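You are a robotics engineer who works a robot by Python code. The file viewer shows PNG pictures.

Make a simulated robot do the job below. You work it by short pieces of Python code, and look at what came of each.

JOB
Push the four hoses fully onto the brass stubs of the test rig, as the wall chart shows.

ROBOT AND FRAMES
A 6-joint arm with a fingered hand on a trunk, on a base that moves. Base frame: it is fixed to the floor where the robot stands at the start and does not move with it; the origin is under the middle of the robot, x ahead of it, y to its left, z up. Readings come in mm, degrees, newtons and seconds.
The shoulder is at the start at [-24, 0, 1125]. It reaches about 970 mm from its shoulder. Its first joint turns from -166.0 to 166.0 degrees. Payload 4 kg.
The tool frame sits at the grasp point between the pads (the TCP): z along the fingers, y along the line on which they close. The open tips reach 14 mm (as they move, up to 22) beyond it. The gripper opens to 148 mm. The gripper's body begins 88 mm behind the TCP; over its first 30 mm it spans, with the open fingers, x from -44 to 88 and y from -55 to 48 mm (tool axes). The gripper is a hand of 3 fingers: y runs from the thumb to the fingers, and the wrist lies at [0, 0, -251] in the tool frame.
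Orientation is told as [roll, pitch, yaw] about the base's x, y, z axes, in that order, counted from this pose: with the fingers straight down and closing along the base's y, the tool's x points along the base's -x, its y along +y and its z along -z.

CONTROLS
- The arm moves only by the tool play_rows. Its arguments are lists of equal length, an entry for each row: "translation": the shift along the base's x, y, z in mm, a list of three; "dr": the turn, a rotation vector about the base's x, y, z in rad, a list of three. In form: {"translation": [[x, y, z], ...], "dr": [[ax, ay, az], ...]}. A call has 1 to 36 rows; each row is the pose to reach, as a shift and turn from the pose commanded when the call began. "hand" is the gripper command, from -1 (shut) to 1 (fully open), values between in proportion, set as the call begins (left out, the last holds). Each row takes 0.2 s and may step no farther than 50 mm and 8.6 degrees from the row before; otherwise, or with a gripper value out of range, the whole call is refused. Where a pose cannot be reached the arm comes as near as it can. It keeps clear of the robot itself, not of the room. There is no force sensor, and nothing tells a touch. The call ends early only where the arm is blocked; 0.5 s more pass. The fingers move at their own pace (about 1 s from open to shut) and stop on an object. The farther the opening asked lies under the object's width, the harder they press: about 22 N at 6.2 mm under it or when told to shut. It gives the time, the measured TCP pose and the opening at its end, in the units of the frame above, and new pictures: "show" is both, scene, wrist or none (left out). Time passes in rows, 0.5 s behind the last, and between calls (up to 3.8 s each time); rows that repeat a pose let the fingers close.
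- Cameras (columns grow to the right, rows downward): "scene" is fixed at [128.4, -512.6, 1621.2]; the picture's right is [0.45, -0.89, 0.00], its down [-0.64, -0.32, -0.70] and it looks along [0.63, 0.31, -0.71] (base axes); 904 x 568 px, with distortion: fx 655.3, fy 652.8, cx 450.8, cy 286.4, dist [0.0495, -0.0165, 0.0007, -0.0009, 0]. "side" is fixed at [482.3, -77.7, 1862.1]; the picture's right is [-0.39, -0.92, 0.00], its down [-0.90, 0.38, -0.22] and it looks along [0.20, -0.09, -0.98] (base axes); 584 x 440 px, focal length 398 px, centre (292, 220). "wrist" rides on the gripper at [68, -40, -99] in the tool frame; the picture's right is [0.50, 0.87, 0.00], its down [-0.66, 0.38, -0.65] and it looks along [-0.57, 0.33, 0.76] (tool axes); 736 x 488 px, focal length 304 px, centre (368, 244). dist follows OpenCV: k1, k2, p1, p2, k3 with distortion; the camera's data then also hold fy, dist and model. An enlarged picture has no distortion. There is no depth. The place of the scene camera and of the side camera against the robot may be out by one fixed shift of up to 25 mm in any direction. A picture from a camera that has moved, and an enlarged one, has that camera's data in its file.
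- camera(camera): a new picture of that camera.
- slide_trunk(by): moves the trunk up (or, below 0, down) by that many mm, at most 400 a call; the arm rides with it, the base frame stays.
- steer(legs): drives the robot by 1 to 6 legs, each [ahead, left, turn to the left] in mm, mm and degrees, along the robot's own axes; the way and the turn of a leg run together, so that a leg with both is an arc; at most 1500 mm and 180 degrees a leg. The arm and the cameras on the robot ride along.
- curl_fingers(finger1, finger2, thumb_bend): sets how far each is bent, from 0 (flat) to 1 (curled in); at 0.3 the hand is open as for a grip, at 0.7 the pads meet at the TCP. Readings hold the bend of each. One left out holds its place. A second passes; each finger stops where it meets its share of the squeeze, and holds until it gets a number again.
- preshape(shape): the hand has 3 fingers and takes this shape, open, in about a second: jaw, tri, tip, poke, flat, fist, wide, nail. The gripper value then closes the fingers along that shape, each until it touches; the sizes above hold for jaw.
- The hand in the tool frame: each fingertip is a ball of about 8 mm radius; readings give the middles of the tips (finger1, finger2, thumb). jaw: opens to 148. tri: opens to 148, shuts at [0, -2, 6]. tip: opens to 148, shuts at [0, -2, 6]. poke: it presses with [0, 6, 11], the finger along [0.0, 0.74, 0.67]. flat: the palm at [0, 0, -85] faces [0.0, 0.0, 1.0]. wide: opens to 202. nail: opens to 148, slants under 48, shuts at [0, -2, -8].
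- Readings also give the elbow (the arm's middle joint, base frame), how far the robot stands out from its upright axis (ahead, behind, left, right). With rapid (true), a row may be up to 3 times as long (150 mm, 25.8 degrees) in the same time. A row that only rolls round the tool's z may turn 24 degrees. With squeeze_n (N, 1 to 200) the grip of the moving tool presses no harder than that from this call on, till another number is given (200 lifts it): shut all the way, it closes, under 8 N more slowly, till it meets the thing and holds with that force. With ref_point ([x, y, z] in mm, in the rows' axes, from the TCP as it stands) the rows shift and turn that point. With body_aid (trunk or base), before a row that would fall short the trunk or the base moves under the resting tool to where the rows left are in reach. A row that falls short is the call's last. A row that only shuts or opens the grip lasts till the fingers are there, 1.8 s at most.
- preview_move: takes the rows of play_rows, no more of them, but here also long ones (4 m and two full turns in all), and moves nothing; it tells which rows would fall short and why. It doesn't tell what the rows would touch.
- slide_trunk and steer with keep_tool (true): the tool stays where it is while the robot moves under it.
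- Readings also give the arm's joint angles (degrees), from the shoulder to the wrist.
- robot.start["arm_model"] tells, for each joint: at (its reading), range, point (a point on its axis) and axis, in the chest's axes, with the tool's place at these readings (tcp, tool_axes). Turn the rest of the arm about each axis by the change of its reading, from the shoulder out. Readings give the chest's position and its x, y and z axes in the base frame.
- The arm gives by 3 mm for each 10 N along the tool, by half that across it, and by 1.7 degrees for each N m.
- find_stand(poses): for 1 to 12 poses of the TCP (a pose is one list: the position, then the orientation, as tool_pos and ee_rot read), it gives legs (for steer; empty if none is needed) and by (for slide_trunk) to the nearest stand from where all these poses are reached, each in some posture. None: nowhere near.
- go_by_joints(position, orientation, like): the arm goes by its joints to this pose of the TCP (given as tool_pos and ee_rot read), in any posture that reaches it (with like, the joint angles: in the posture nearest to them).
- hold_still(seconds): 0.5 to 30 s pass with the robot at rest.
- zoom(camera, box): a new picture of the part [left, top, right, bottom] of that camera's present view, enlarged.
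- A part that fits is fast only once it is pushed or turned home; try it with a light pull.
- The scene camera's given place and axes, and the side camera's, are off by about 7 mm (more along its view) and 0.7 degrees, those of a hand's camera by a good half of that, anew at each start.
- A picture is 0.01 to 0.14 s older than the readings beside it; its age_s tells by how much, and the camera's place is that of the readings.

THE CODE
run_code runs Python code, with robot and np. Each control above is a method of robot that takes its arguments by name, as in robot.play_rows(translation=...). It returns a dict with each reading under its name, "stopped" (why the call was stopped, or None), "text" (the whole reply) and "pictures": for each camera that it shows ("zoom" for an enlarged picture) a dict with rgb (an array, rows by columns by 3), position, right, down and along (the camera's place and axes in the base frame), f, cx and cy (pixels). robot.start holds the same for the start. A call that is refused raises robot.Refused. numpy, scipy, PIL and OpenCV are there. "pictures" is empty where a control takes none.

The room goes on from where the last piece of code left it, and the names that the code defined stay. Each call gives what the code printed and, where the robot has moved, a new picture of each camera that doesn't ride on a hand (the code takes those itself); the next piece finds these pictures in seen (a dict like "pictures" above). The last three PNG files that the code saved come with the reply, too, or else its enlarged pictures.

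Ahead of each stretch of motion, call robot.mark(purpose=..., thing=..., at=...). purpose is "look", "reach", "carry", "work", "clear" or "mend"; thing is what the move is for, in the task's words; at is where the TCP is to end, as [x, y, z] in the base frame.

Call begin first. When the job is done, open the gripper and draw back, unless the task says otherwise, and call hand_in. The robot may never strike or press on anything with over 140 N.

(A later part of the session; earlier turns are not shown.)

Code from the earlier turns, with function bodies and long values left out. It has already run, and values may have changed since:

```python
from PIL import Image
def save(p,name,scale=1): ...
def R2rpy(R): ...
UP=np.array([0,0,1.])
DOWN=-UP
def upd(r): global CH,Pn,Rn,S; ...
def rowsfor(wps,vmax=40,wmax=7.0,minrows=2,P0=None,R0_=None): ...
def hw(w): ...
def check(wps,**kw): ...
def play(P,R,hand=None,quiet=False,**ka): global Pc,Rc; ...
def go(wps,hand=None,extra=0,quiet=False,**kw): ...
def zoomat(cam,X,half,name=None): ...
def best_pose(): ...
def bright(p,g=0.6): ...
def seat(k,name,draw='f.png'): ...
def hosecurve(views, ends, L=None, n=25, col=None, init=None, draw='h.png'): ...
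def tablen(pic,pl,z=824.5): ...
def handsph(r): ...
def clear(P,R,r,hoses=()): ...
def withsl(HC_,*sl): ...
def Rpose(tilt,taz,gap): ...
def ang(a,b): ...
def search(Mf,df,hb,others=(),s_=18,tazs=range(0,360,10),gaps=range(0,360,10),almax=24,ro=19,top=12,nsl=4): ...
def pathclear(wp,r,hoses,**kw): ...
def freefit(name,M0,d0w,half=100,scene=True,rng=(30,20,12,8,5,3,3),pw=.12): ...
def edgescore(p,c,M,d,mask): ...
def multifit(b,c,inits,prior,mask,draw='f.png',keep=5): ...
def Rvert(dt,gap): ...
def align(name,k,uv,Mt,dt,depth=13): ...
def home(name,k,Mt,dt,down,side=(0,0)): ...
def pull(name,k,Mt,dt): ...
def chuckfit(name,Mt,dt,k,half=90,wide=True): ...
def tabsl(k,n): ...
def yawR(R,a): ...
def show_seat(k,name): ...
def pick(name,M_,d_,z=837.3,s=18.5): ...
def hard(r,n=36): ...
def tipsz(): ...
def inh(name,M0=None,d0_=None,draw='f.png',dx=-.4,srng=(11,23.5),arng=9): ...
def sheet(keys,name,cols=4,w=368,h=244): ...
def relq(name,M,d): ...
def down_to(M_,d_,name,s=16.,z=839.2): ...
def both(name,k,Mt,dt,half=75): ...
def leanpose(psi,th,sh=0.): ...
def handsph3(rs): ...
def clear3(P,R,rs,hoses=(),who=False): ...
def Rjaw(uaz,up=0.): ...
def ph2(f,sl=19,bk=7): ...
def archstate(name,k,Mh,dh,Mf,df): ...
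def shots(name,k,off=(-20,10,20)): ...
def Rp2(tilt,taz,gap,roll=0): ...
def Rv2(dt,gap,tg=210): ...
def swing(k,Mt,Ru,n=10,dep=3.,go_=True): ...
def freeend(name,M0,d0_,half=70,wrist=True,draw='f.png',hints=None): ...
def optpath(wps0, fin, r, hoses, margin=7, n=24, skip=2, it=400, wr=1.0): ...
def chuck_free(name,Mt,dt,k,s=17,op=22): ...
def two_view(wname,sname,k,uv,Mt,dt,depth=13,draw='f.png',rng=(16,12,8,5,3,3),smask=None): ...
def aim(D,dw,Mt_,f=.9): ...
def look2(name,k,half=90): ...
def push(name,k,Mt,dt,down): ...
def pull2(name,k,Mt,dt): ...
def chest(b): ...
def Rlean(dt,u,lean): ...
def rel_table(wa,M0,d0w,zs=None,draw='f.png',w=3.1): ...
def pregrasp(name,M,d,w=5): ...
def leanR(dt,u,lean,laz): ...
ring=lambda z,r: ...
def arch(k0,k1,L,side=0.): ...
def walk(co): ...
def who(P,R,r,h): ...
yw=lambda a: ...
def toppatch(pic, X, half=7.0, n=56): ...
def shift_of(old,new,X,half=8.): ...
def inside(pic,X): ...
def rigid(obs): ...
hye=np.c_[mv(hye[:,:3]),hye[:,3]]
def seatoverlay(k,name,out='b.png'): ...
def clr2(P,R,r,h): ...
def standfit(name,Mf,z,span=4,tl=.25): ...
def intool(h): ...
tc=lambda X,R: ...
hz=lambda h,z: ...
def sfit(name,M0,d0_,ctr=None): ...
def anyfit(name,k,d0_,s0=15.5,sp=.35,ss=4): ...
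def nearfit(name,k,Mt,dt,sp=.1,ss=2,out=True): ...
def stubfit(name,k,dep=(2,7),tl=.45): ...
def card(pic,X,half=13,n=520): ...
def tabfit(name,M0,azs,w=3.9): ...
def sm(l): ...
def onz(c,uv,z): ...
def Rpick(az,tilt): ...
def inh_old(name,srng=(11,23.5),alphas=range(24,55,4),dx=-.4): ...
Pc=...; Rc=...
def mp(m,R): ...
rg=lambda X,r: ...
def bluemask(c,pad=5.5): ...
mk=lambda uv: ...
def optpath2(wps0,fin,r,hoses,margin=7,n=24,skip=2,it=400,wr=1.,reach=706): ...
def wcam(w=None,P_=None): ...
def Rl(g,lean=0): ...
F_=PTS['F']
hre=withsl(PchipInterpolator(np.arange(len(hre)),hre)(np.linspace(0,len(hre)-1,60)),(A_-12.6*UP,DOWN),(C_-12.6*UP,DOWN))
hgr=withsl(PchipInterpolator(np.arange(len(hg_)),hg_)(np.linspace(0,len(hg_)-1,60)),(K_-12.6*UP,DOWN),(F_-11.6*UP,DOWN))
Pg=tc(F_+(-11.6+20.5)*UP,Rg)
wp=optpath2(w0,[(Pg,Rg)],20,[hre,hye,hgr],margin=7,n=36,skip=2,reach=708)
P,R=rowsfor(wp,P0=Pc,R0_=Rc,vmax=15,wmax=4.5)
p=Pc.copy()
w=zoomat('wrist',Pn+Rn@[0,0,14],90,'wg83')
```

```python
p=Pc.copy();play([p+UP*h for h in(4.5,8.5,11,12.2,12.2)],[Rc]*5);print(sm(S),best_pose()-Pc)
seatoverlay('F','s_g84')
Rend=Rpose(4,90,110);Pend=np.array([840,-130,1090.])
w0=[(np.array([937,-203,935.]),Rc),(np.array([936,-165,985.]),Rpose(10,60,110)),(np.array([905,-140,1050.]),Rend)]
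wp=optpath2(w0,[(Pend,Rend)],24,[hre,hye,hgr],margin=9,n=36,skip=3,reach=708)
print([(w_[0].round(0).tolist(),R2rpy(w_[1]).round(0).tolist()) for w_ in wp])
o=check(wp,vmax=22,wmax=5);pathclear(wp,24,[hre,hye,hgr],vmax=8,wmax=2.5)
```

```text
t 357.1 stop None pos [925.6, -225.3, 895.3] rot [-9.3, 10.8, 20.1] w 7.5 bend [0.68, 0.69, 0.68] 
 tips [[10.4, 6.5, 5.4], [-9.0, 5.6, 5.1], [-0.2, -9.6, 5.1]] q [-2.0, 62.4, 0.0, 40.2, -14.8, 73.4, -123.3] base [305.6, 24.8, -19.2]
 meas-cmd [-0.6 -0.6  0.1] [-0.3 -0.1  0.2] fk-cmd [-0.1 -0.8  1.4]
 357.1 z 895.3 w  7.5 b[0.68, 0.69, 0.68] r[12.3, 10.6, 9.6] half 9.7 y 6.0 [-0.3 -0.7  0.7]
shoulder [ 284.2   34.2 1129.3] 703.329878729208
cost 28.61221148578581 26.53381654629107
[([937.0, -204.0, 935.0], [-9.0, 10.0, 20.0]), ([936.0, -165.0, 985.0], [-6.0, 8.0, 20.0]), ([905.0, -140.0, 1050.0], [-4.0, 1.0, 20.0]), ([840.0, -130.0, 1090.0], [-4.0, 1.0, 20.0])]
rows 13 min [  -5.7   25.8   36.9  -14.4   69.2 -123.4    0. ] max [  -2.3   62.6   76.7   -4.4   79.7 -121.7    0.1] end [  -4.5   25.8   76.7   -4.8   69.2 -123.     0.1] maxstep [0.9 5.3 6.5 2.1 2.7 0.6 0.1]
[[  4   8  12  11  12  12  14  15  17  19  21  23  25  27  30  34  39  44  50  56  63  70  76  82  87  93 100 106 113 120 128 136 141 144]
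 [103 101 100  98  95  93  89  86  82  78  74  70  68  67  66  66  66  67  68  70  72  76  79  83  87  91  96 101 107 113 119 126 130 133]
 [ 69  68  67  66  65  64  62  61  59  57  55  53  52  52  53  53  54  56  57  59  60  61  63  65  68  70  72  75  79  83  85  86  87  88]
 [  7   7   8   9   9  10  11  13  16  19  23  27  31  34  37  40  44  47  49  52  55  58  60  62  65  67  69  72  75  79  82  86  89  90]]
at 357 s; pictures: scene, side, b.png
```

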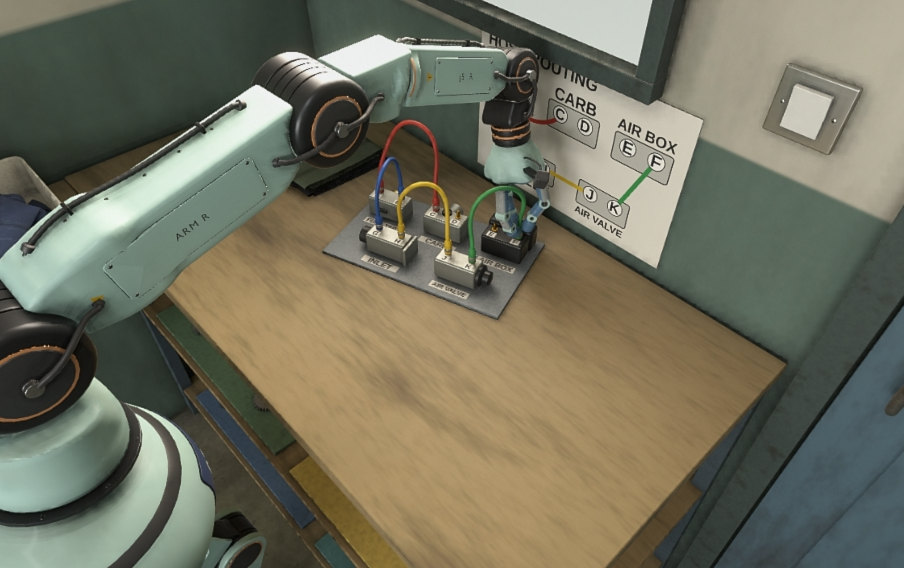

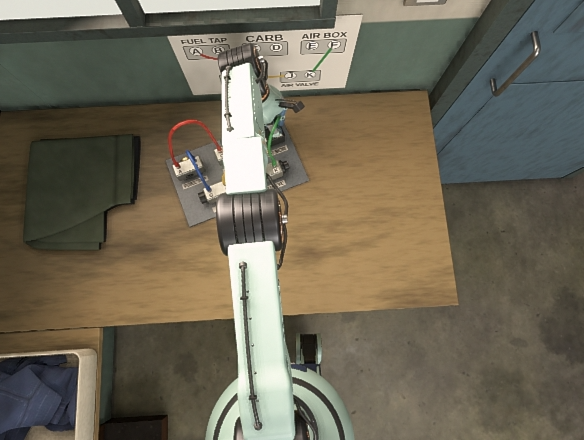

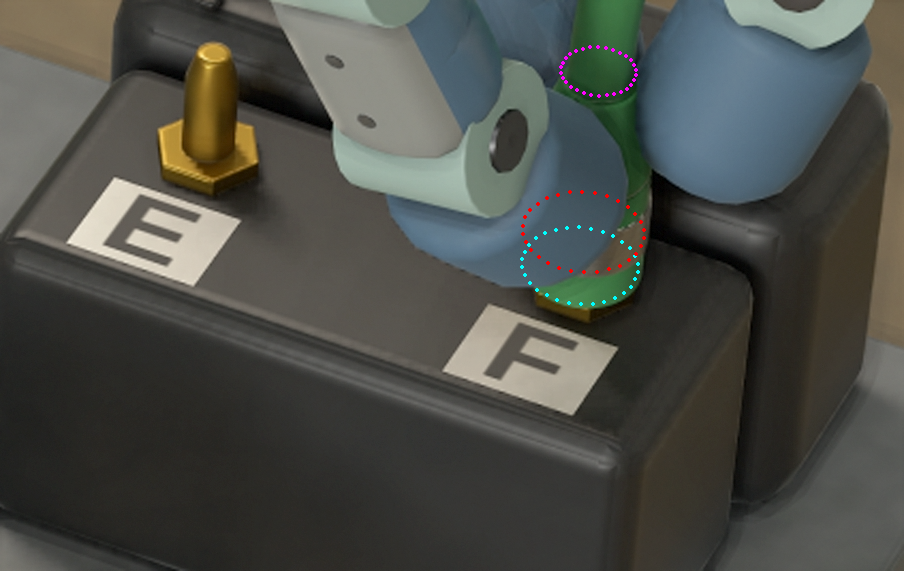

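```python
p=Pc.copy();play([p+UP*h for h in(1.5,2.5)],[Rc]*2);print(sm(S),best_pose()-Pc)
seatoverlay('F','s_g85')
```

```text
t 358.0 stop None pos [925.6, -225.1, 895.8] rot [-9.3, 10.9, 20.1] w 7.4 bend [0.68, 0.69, 0.68] 
 tips [[10.4, 6.5, 5.4], [-9.0, 5.6, 5.1], [-0.2, -9.6, 5.1]] q [-2.1, 62.3, 0.0, 40.3, -14.8, 73.5, -123.2] base [305.6, 24.7, -19.2]
 meas-cmd [-0.6 -0.4 -1.9] [-0.4 -0.   0.2] fk-cmd [-0.2  0.2 -0.6]
 358.0 z 895.8 w  7.4 b[0.68, 0.69, 0.68] r[12.3, 10.6, 9.6] half 9.7 y 6.0 [-0.4 -0.1 -1.3]
at 358 s; pictures: scene, side, b.png
```

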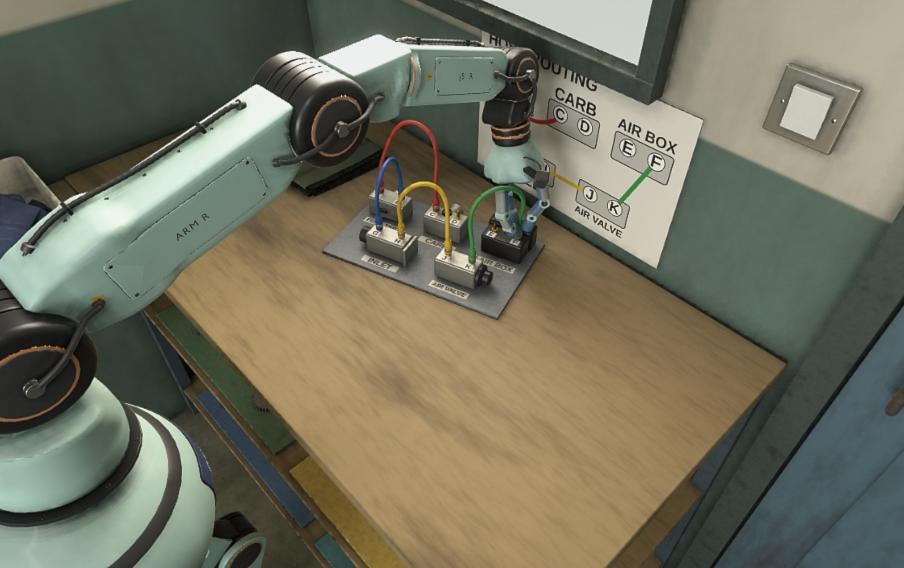

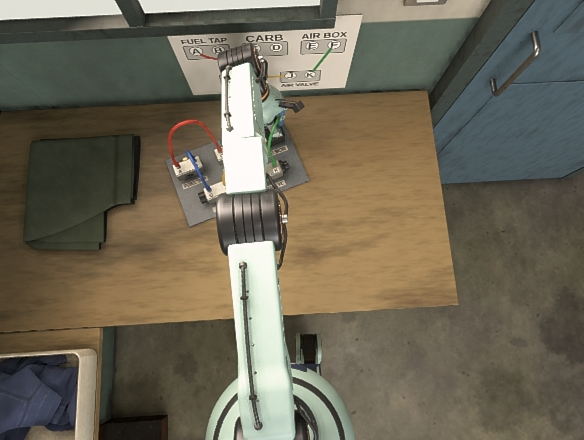

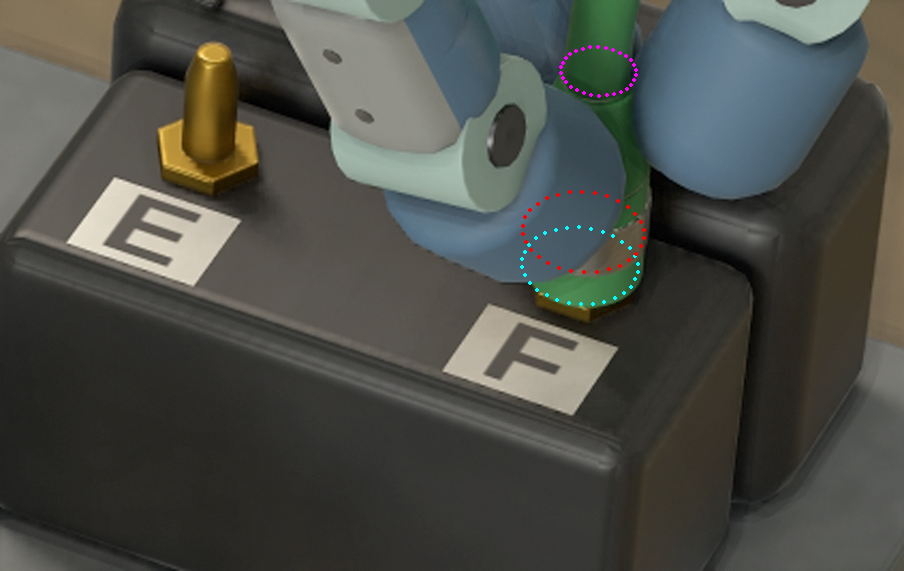

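```python
Pend=np.array([790,-125,1110.])
robot.mark(purpose='clear',thing='green hose',at=Pend.tolist())
wp1=[wp[0],wp[1],(np.array([900,-140,1060.]),Rend)]
pathclear(wp1,23,[hre,hye,hgr],vmax=20,wmax=5)
P,R=rowsfor(wp1,P0=Pc,R0_=Rc,vmax=20,wmax=5)
play(np.vstack([Pc,P]),np.concatenate([[Rc],R]),hand=hw(26.5))
pathclear([(Pend,Rend)],82,[hre,hye,hgr],vmax=28,wmax=5)
go([(Pend,Rend)],hand=1,vmax=28,wmax=5)
tiles=[]
for k in 'ACBGHJKF':
    seat(k,'s_fin'+k,draw='f.png');tiles.append(np.array(Image.open('f.png').convert('RGB').resize((375,375))))
Image.fromarray(np.vstack([np.hstack(tiles[:4]),np.hstack(tiles[4:])])).save('b.png')
q=zoomat('scene',np.array([900,-90,930.]),150,'s_final');save(q,'a.png')
```

```text
[[ 10  12  13  18  23  28  37  50  67  78  84]
 [102  98  91  81  71  67  67  69  76  85  90]
 [ 68  66  63  59  54  53  55  59  63  68  72]
 [  7   8  10  17  27  35  44  51  59  64  67]]
t 361.4 stop None pos [899.7, -139.8, 1061.3] rot [-3.8, 1.6, 19.9] w 26.3 bend [0.63, 0.63, 0.63] 
 tips [[19.2, 10.5, 5.8], [-18.6, 10.7, 4.8], [0.5, -21.4, 5.6]] q [-5.1, 37.6, 0.0, 60.5, -4.9, 73.7, -122.6] base [305.6, 24.8, -19.2]
 meas-cmd [-0.3  0.2  1.3] [-0.1  0.2 -0.1] fk-cmd [-2.8  1.3  0.6]
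[[ 93 111 131 152 170 176]
 [ 55  65  86 110 127 136]
 [ 75  89  93  95 101 105]
 [ 63  64  75  93 107 114]]
t 363.0 stop None pos [787.0, -124.2, 1110.0] rot [-3.8, 1.6, 19.9] w 146.2 bend [0.3, 0.3, 0.3] 
 tips [[71.4, 39.9, 6.0], [-70.6, 41.0, 6.2], [-0.1, -81.2, 5.8]] q [-3.8, 16.9, 0.0, 87.6, -4.9, 67.1, -123.3] base [305.6, 24.8, -19.2]
 meas-cmd [-3.   0.8  0. ] [-0.1  0.2 -0.1] fk-cmd [-3.1  1.6  0.3]
fit inliers 48/58 {}
A mouth-tip [  0.3  -0.5 -12.2] [0.002, -0.005, -1.0]
fit inliers 82/92 {}
C mouth-tip [  0.2  -0.3 -12.3] [0.034, 0.014, -0.999]
fit inliers 56/63 {}
B mouth-tip [  0.2  -0.4 -12.2] [0.024, 0.01, -1.0]
fit inliers 80/92 {}
G mouth-tip [  0.1  -0.1 -12.6] [-0.015, 0.003, -1.0]
fit inliers 80/92 {}
H mouth-tip [  0.1  -0.2 -12.4] [0.021, 0.019, -1.0]
fit inliers 82/93 {}
J mouth-tip [  0.1  -0.2 -12.6] [0.01, -0.014, -1.0]
fit inliers 78/90 {}
K mouth-tip [  0.1  -0.3 -12.7] [0.004, 0.008, -1.0]
fit inliers 76/91 {}
F mouth-tip [  0.2  -0.4 -12.9] [0.036, 0.003, -0.999]
at 363 s; pictures: scene, side, f.png, b.png, a.png
```

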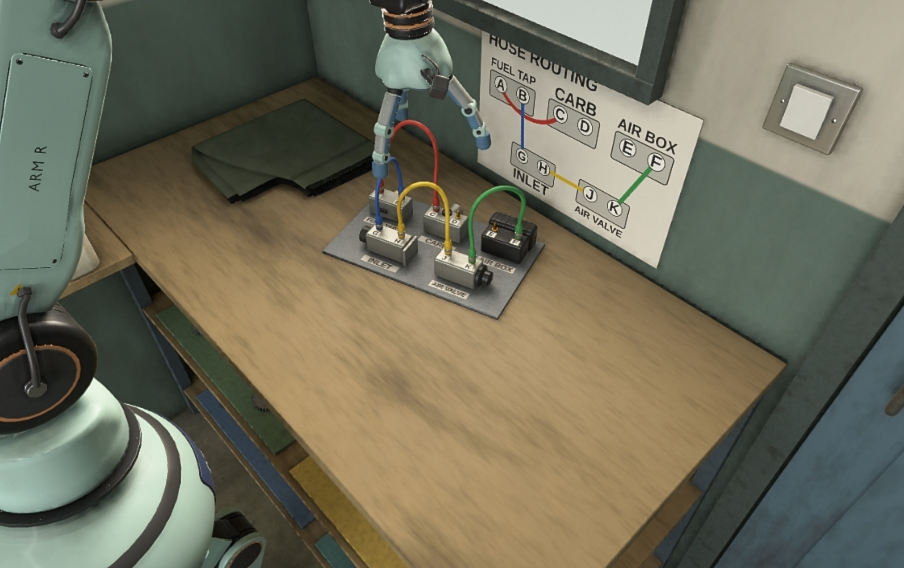

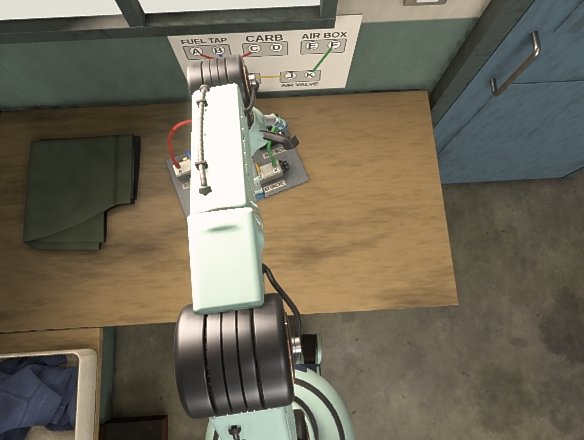

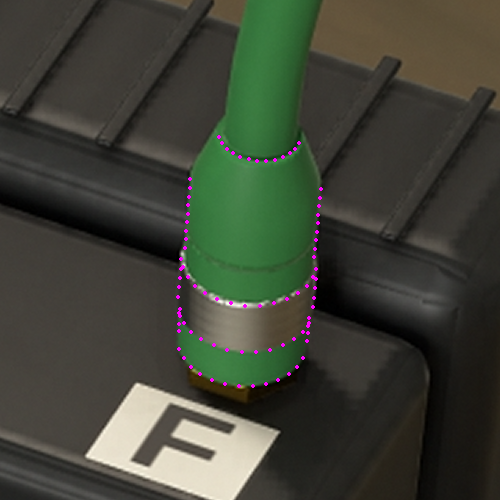

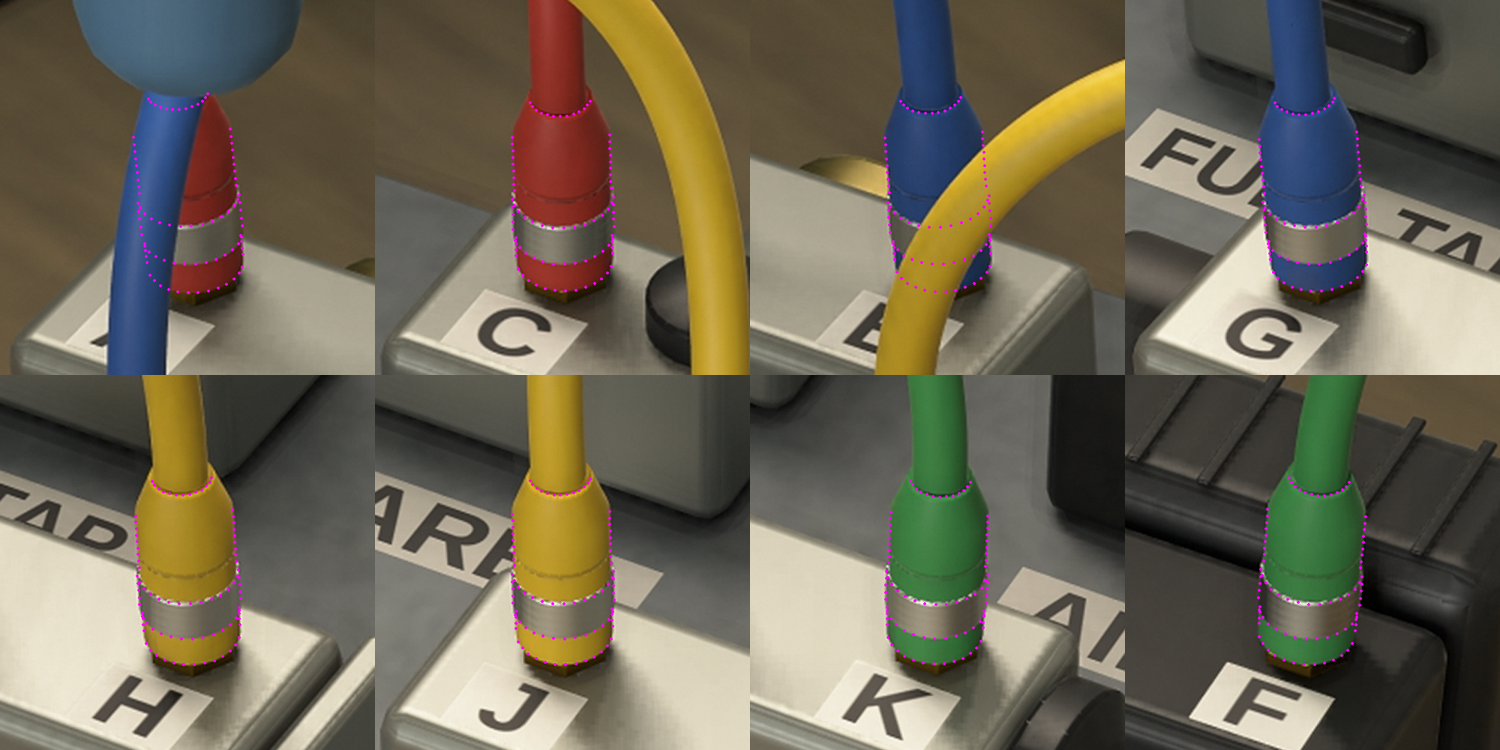

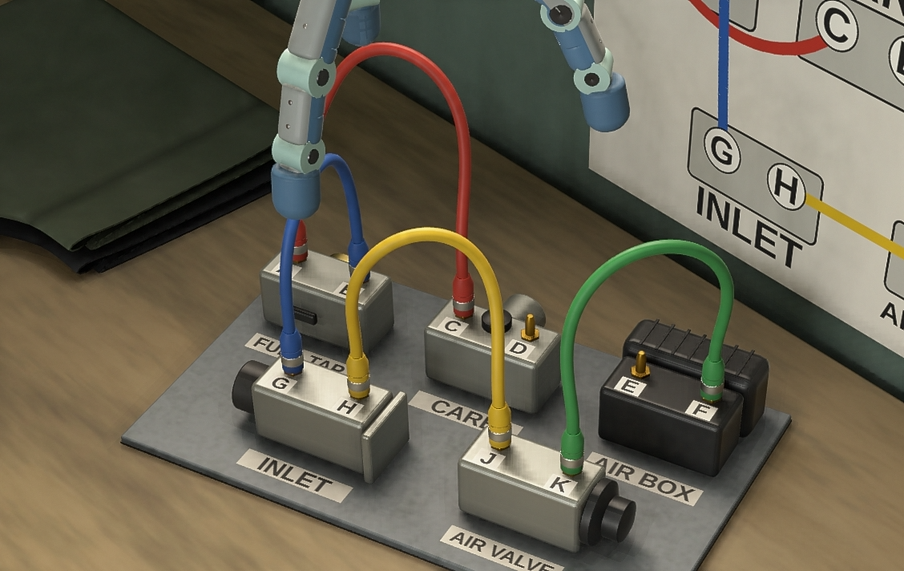

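Request:
hand_in()

```text
Handed in.
```

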